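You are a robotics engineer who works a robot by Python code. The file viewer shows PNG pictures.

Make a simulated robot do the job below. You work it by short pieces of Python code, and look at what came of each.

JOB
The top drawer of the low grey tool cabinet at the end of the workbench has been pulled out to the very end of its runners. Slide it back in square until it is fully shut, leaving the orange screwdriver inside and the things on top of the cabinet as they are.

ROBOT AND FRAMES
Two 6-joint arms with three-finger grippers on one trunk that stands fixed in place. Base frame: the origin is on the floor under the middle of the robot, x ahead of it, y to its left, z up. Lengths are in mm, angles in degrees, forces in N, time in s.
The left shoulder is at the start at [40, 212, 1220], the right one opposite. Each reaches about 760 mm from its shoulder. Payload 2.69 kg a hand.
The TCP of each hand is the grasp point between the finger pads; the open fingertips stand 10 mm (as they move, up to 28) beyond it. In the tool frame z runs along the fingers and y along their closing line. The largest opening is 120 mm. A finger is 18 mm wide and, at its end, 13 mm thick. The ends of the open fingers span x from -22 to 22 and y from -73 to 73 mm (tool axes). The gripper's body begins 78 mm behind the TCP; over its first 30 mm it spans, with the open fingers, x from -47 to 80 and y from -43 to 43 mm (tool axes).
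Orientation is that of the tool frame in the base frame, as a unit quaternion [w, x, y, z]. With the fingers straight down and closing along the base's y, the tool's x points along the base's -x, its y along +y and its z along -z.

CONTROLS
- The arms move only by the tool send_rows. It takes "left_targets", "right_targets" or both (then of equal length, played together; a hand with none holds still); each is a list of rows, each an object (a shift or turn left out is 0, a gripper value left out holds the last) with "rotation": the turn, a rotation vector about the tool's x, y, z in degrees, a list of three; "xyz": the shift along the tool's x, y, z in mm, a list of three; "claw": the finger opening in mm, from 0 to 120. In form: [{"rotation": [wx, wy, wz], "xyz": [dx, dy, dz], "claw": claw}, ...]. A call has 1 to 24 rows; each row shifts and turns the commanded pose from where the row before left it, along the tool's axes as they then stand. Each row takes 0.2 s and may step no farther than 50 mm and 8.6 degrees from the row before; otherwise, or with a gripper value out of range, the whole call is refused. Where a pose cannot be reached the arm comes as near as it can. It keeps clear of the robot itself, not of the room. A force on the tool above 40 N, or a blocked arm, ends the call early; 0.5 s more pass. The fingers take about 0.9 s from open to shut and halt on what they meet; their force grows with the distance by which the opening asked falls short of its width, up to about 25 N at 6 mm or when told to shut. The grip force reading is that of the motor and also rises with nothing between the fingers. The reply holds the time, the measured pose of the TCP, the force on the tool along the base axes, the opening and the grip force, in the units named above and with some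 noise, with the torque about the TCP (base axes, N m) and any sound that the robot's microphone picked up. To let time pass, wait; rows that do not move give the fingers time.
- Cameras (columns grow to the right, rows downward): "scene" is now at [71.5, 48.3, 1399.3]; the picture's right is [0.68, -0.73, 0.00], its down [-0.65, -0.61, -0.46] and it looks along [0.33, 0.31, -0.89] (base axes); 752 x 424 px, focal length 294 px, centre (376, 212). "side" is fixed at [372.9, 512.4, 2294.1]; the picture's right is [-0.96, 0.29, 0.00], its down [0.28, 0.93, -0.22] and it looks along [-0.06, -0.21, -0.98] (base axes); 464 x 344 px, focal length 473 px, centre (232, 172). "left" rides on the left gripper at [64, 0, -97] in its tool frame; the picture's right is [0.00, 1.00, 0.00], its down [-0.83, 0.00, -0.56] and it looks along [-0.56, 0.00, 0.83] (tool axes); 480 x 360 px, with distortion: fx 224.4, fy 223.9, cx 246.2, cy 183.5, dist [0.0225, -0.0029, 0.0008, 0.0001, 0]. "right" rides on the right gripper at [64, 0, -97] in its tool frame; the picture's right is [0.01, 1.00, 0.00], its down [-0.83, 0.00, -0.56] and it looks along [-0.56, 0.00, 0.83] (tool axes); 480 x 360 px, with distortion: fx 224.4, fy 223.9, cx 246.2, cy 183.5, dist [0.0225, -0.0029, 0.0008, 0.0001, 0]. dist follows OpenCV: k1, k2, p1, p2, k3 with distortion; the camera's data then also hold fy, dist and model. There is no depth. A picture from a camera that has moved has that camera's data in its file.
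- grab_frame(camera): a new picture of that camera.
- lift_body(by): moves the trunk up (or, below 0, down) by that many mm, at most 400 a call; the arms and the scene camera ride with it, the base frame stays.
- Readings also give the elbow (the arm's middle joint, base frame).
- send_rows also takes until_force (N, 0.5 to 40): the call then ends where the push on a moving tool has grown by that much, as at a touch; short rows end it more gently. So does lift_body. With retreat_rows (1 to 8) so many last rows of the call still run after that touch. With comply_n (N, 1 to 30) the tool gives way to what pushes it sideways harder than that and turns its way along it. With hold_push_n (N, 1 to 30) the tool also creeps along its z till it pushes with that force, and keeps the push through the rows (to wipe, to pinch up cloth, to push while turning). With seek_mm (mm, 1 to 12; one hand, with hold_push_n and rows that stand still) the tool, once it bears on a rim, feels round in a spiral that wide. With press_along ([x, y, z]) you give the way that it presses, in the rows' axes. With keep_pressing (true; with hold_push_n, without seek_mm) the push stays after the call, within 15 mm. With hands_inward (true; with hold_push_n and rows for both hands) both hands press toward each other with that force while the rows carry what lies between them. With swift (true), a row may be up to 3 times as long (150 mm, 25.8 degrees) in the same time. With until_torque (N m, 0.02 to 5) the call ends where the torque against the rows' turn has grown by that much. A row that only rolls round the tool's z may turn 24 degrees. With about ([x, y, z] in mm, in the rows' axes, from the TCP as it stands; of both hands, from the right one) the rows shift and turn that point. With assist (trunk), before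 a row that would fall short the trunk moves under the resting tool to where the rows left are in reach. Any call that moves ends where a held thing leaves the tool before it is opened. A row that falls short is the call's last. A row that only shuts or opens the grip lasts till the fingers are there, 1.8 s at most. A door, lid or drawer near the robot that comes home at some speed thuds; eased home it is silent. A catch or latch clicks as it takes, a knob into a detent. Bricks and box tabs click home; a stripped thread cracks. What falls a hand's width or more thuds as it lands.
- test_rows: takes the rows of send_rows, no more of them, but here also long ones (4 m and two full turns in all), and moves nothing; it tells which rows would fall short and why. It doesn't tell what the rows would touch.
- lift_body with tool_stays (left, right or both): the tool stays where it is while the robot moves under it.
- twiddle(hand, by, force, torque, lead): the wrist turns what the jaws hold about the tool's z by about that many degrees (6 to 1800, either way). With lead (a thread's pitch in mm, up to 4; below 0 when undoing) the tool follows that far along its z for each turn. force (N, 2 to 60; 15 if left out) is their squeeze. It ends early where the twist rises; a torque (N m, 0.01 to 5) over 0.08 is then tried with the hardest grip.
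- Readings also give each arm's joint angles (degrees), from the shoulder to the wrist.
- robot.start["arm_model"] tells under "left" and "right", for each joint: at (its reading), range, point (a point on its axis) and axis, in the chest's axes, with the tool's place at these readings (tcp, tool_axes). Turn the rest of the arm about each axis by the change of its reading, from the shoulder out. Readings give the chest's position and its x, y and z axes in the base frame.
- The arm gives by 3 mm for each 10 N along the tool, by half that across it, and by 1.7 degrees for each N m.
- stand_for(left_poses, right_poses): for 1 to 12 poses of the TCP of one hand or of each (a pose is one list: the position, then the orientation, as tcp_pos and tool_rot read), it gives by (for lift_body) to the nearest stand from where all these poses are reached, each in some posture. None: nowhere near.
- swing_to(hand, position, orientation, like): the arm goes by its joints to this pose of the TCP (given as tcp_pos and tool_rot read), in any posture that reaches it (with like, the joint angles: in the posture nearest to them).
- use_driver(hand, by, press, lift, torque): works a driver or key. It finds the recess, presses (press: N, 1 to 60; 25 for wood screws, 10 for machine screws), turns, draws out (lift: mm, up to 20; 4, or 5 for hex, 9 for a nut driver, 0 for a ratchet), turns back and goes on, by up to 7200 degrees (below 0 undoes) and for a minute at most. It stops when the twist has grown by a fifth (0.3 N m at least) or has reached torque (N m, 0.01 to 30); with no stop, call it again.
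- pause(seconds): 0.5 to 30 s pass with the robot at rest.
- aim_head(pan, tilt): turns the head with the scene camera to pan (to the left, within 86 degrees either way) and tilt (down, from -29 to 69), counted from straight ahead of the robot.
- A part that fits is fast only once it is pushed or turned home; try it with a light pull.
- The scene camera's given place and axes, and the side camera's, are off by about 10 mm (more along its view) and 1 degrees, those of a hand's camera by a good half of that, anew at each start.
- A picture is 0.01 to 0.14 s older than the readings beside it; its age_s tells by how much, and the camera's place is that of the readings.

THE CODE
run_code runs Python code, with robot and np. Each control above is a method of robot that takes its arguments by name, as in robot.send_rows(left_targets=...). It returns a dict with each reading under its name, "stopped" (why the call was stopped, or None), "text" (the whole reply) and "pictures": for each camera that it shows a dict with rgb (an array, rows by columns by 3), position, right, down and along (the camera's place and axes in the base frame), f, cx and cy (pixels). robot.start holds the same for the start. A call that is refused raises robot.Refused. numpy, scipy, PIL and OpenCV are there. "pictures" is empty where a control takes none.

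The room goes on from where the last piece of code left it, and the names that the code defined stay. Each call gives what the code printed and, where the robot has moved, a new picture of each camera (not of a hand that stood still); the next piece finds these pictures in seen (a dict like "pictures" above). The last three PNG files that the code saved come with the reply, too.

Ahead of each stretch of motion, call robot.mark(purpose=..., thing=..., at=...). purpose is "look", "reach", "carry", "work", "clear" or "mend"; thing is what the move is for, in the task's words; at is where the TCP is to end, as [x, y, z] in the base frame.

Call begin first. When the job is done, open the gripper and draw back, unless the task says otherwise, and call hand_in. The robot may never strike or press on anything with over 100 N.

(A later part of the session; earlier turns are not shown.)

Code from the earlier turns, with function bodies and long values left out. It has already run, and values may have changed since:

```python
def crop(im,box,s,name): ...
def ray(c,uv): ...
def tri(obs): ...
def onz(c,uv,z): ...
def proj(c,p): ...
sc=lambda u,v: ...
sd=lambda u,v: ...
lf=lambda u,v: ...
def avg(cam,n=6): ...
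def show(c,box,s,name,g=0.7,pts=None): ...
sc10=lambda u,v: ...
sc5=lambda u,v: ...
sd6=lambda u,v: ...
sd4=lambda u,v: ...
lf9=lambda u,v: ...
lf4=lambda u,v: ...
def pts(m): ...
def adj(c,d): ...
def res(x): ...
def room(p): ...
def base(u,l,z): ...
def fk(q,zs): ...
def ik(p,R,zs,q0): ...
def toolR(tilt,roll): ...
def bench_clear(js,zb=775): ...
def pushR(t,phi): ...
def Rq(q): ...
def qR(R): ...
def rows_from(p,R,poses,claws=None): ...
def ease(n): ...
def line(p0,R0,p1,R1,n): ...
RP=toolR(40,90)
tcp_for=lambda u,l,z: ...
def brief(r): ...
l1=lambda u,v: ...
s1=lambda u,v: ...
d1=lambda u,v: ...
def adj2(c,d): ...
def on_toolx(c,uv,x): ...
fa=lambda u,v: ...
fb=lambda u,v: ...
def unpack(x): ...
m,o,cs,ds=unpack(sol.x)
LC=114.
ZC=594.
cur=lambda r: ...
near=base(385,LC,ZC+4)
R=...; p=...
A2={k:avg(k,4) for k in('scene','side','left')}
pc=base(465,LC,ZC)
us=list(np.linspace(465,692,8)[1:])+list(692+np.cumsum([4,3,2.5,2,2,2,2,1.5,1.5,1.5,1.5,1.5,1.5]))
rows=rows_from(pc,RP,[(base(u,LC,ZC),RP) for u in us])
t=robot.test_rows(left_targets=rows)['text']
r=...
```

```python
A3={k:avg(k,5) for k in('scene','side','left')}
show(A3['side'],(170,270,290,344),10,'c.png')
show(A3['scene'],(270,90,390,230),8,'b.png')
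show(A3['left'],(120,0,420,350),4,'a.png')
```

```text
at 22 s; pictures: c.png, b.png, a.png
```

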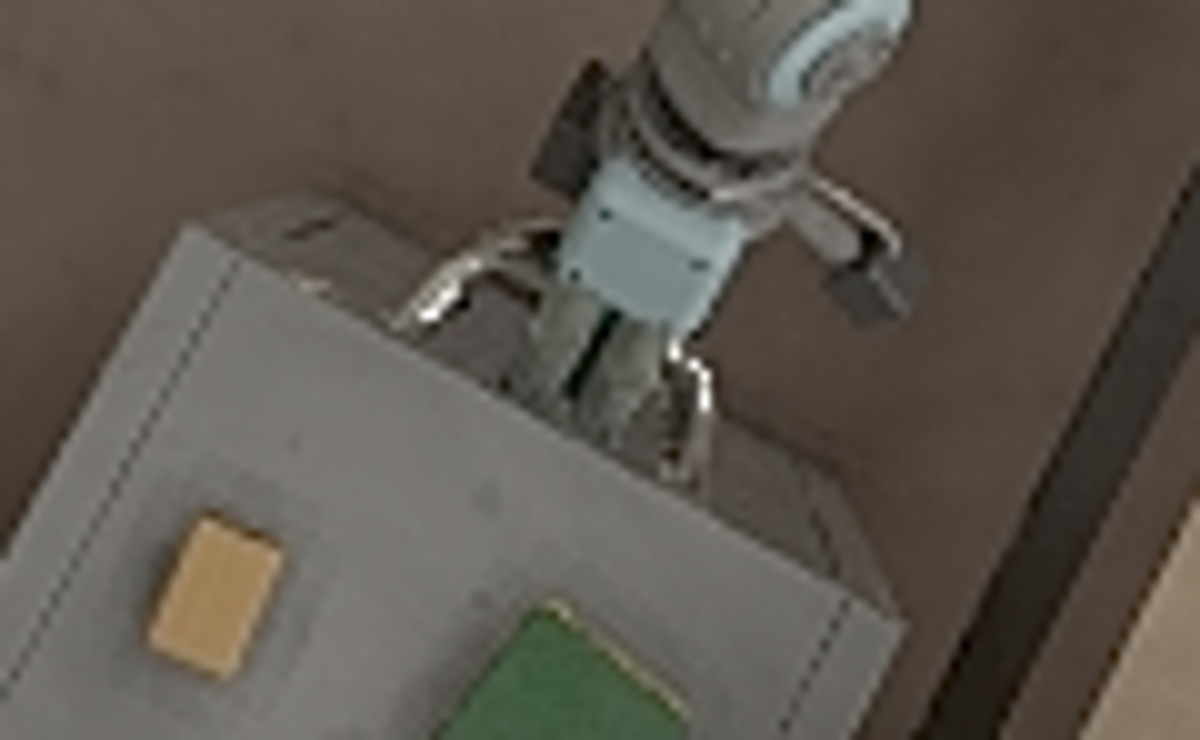

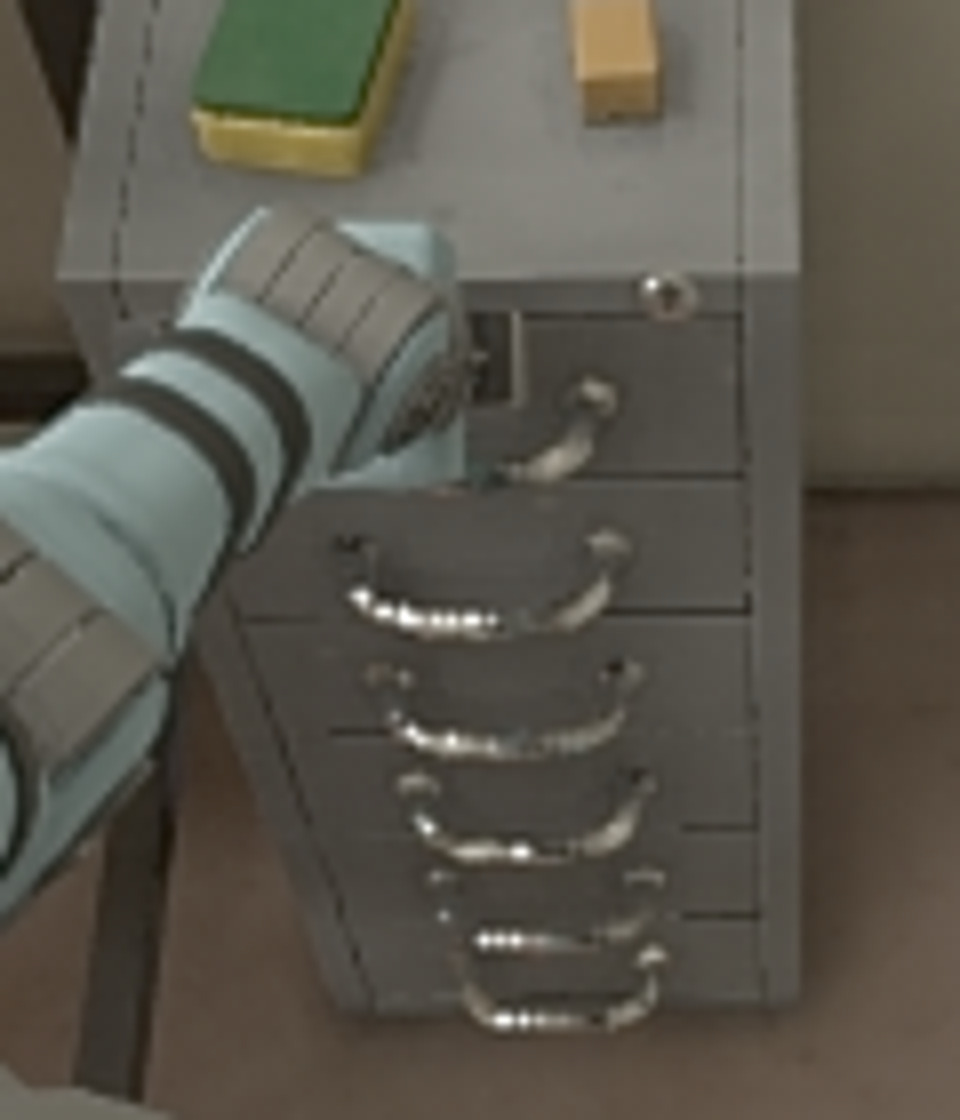

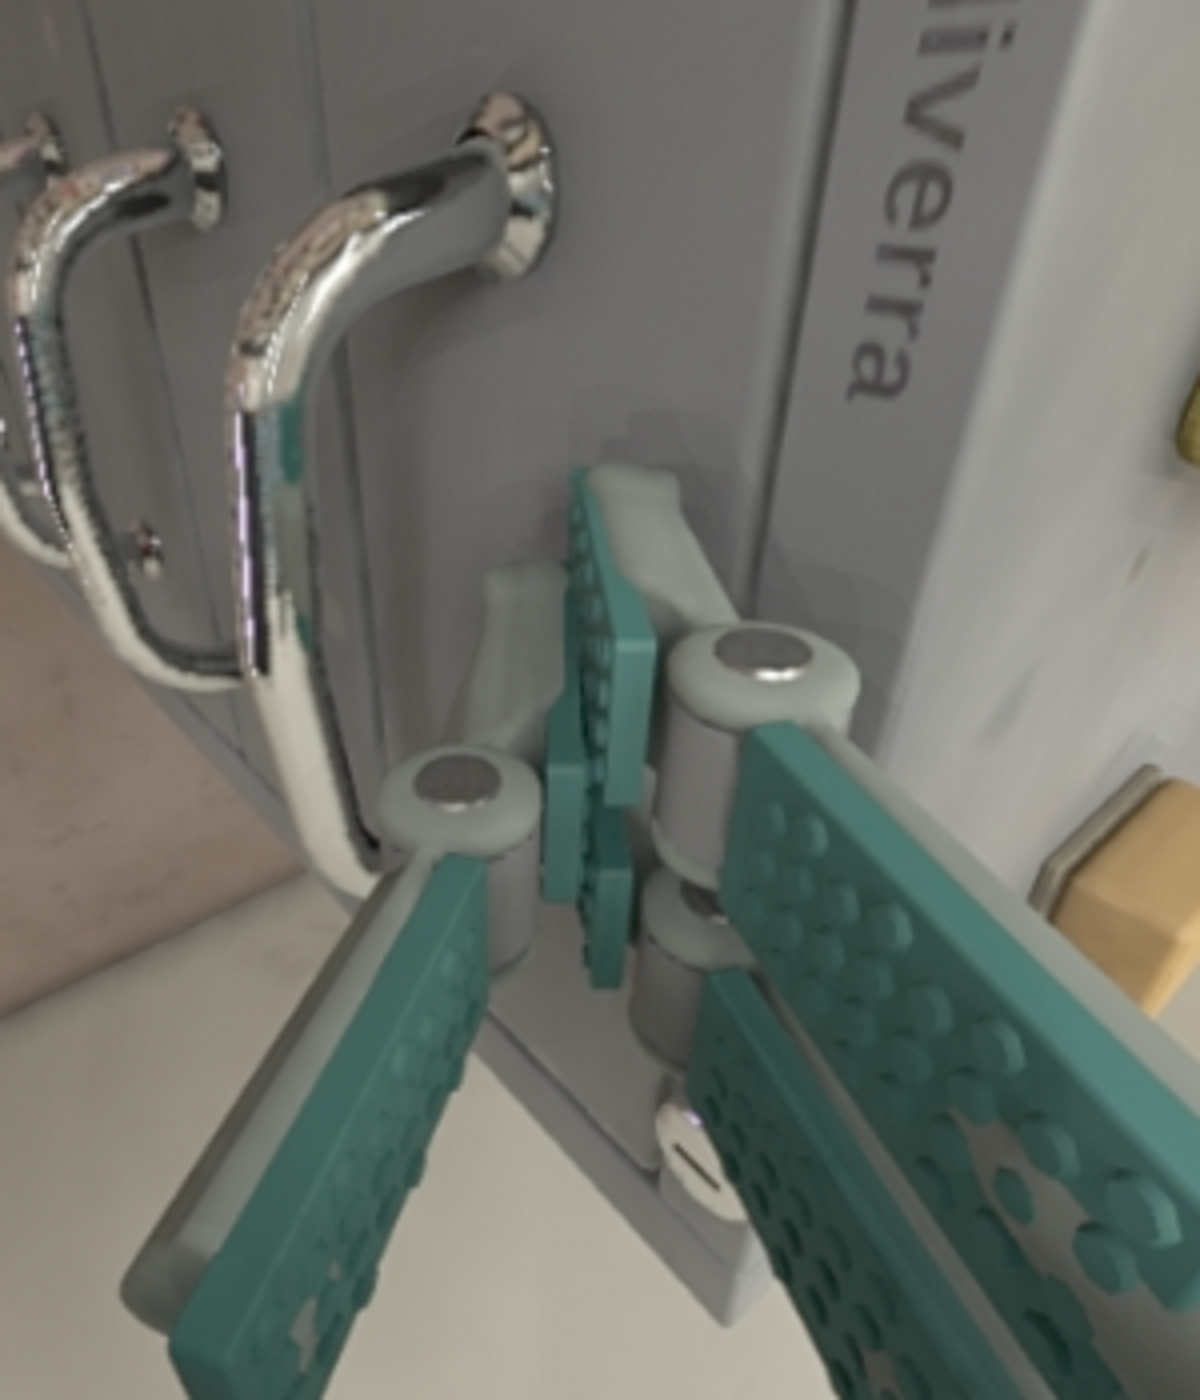

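```python
p,R=cur(r)
end=base(612,LC,690)
path=line(p,R,end,RP,9)
q=r['left_joint angles']
for pp,RR in path:
    q,e=ik(pp,RR,1101,q);print(room(pp),round(bench_clear(fk(q,1101)[2])),round(e,1))
rows=rows_from(p,R,path,[0,0,0,0,24,48,72,96,120])
t=robot.test_rows(left_targets=rows)['text'];print(t)
if 'every row' in t:
    robot.mark(purpose='clear',thing='top drawer',at=[float(v) for v in end])
    r=robot.send_rows(left_targets=rows);brief(r);print(r['text'][-200:])
    A4={k:avg(k,4) for k in('scene','side','left')}
    show(A4['scene'],(260,0,390,240),6,'b.png');show(A4['side'],(150,250,290,344),8,'c.png');show(A4['left'],(120,0,480,360),3,'a.png')
```

```text
[708.7 114.4 596.5] 166 0.0
[698.8 114.4 606.1] 152 0.0
[684.2 114.3 620.2] 134 0.0
[669.7 114.2 634.3] 123 0.0
[655.1 114.2 648.3] 118 0.0
[640.5 114.1 662.4] 117 0.0
[626.  114.1 676.5] 122 0.0
[616.1 114.  686.1] 126 0.0
[612. 114. 690.] 129 0.0
every row is in reach
stopped None t 24.6 tcp [352.4, 513.2, 690.4] [612.1 113.7 690.4] F(u,l,z) [-0.3 -0.1  0.2] T [-0.02, 0.0, -0.01] open 119.6 elbow [315.7 294.7 904.7] chest [0.6, -0.9, 1101.3]
f: [140.0, -190.0]
trunk travel left (down, up): [-228.0, 270.0]
chest position: [0.6, -0.9, 1101.3]
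chest axes: [[1.0, 0.0, 0.0], [0.0, 1.0, -0.0001], [0.0, 0.0001, 1.0]]
head pan, tilt: [43.2, 62.7]
at 25 s; pictures: scene, left, side, b.png, c.png, a.png
```

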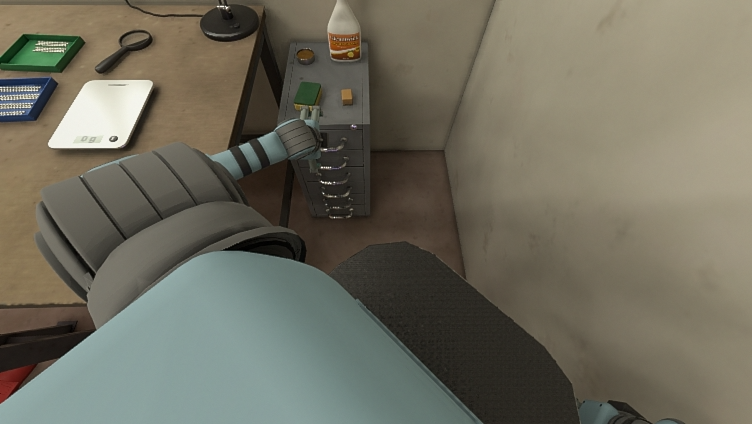

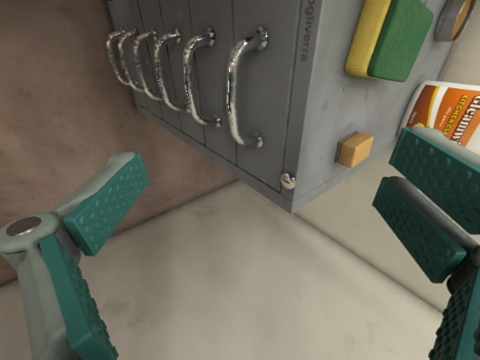

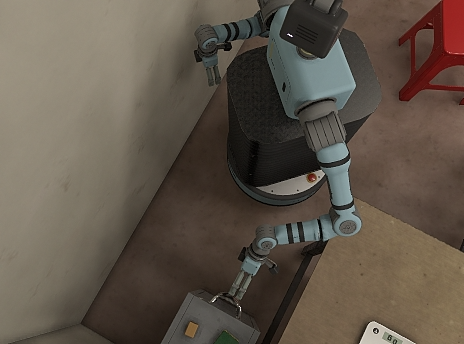

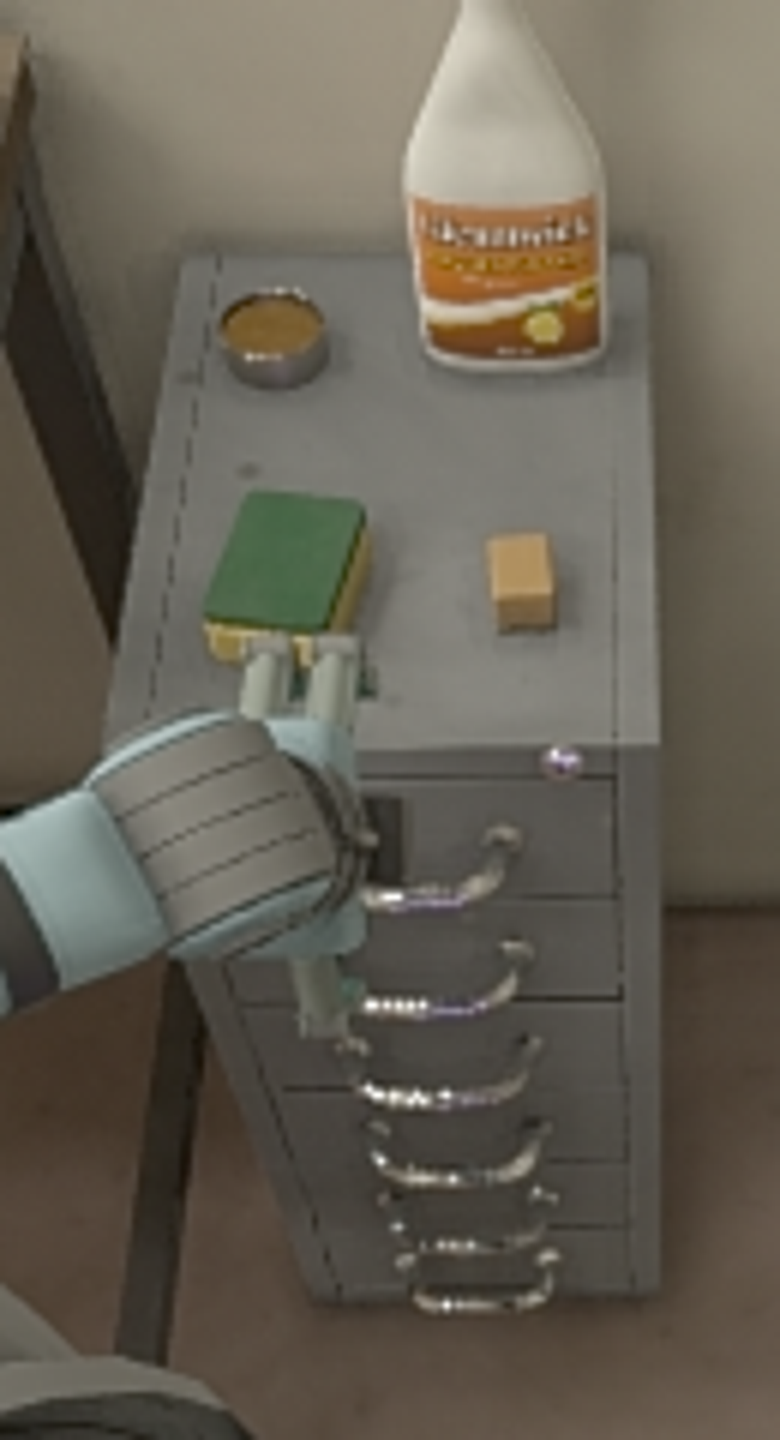

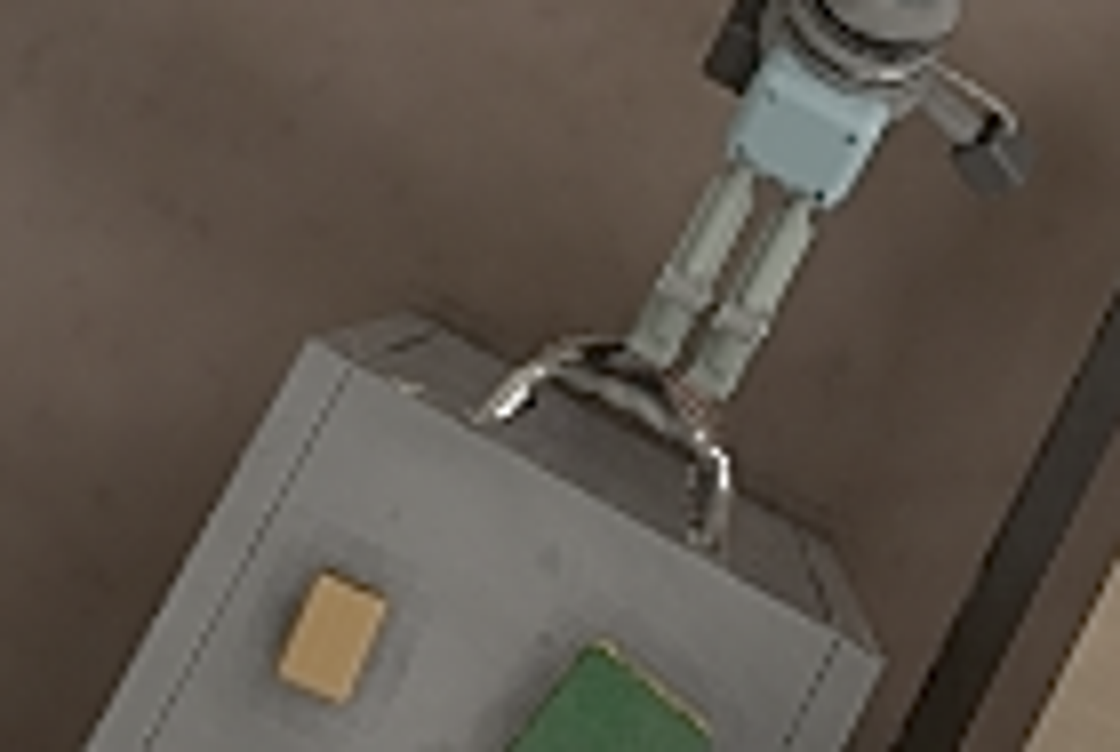

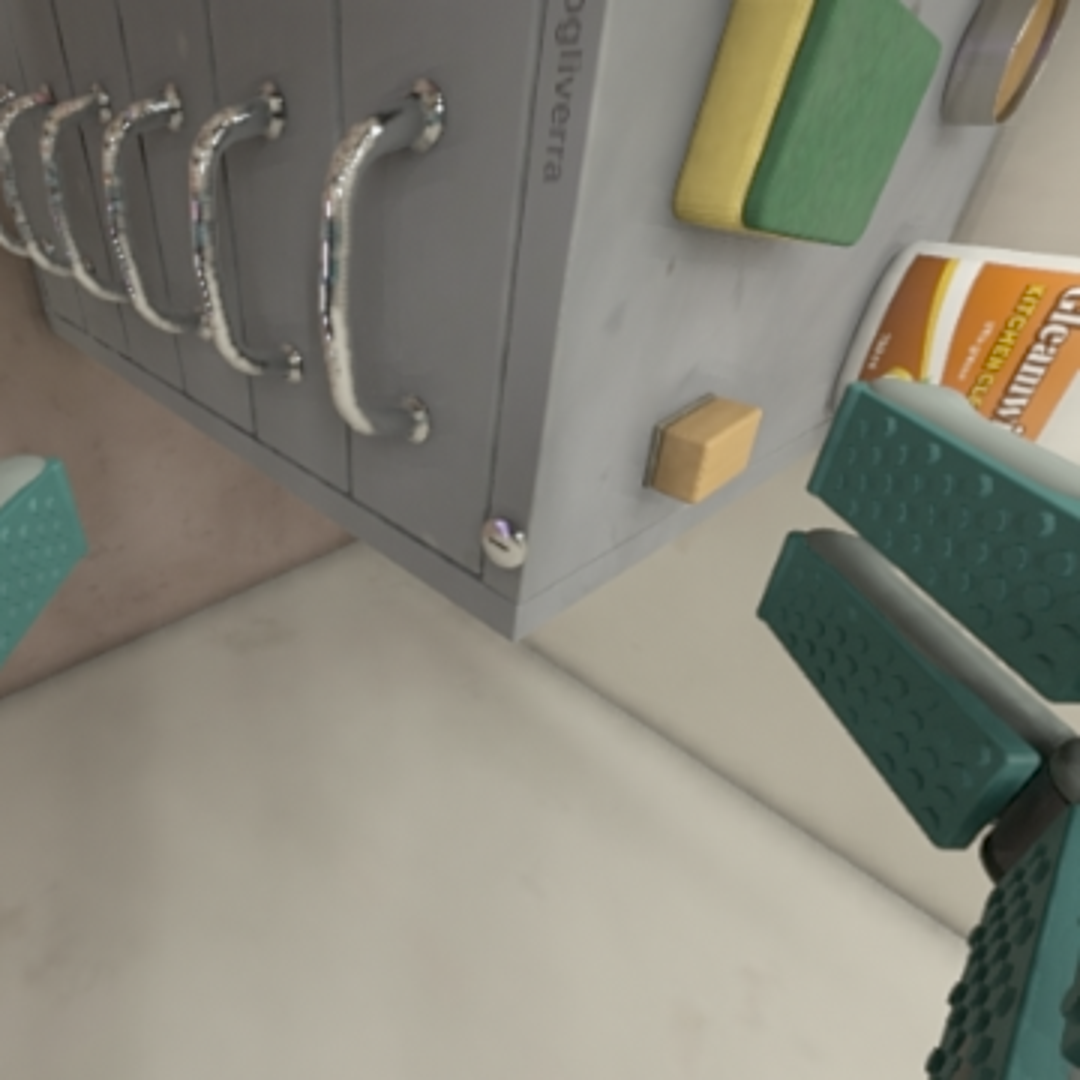

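Request:
hand_in()

```text
Handed in.
```

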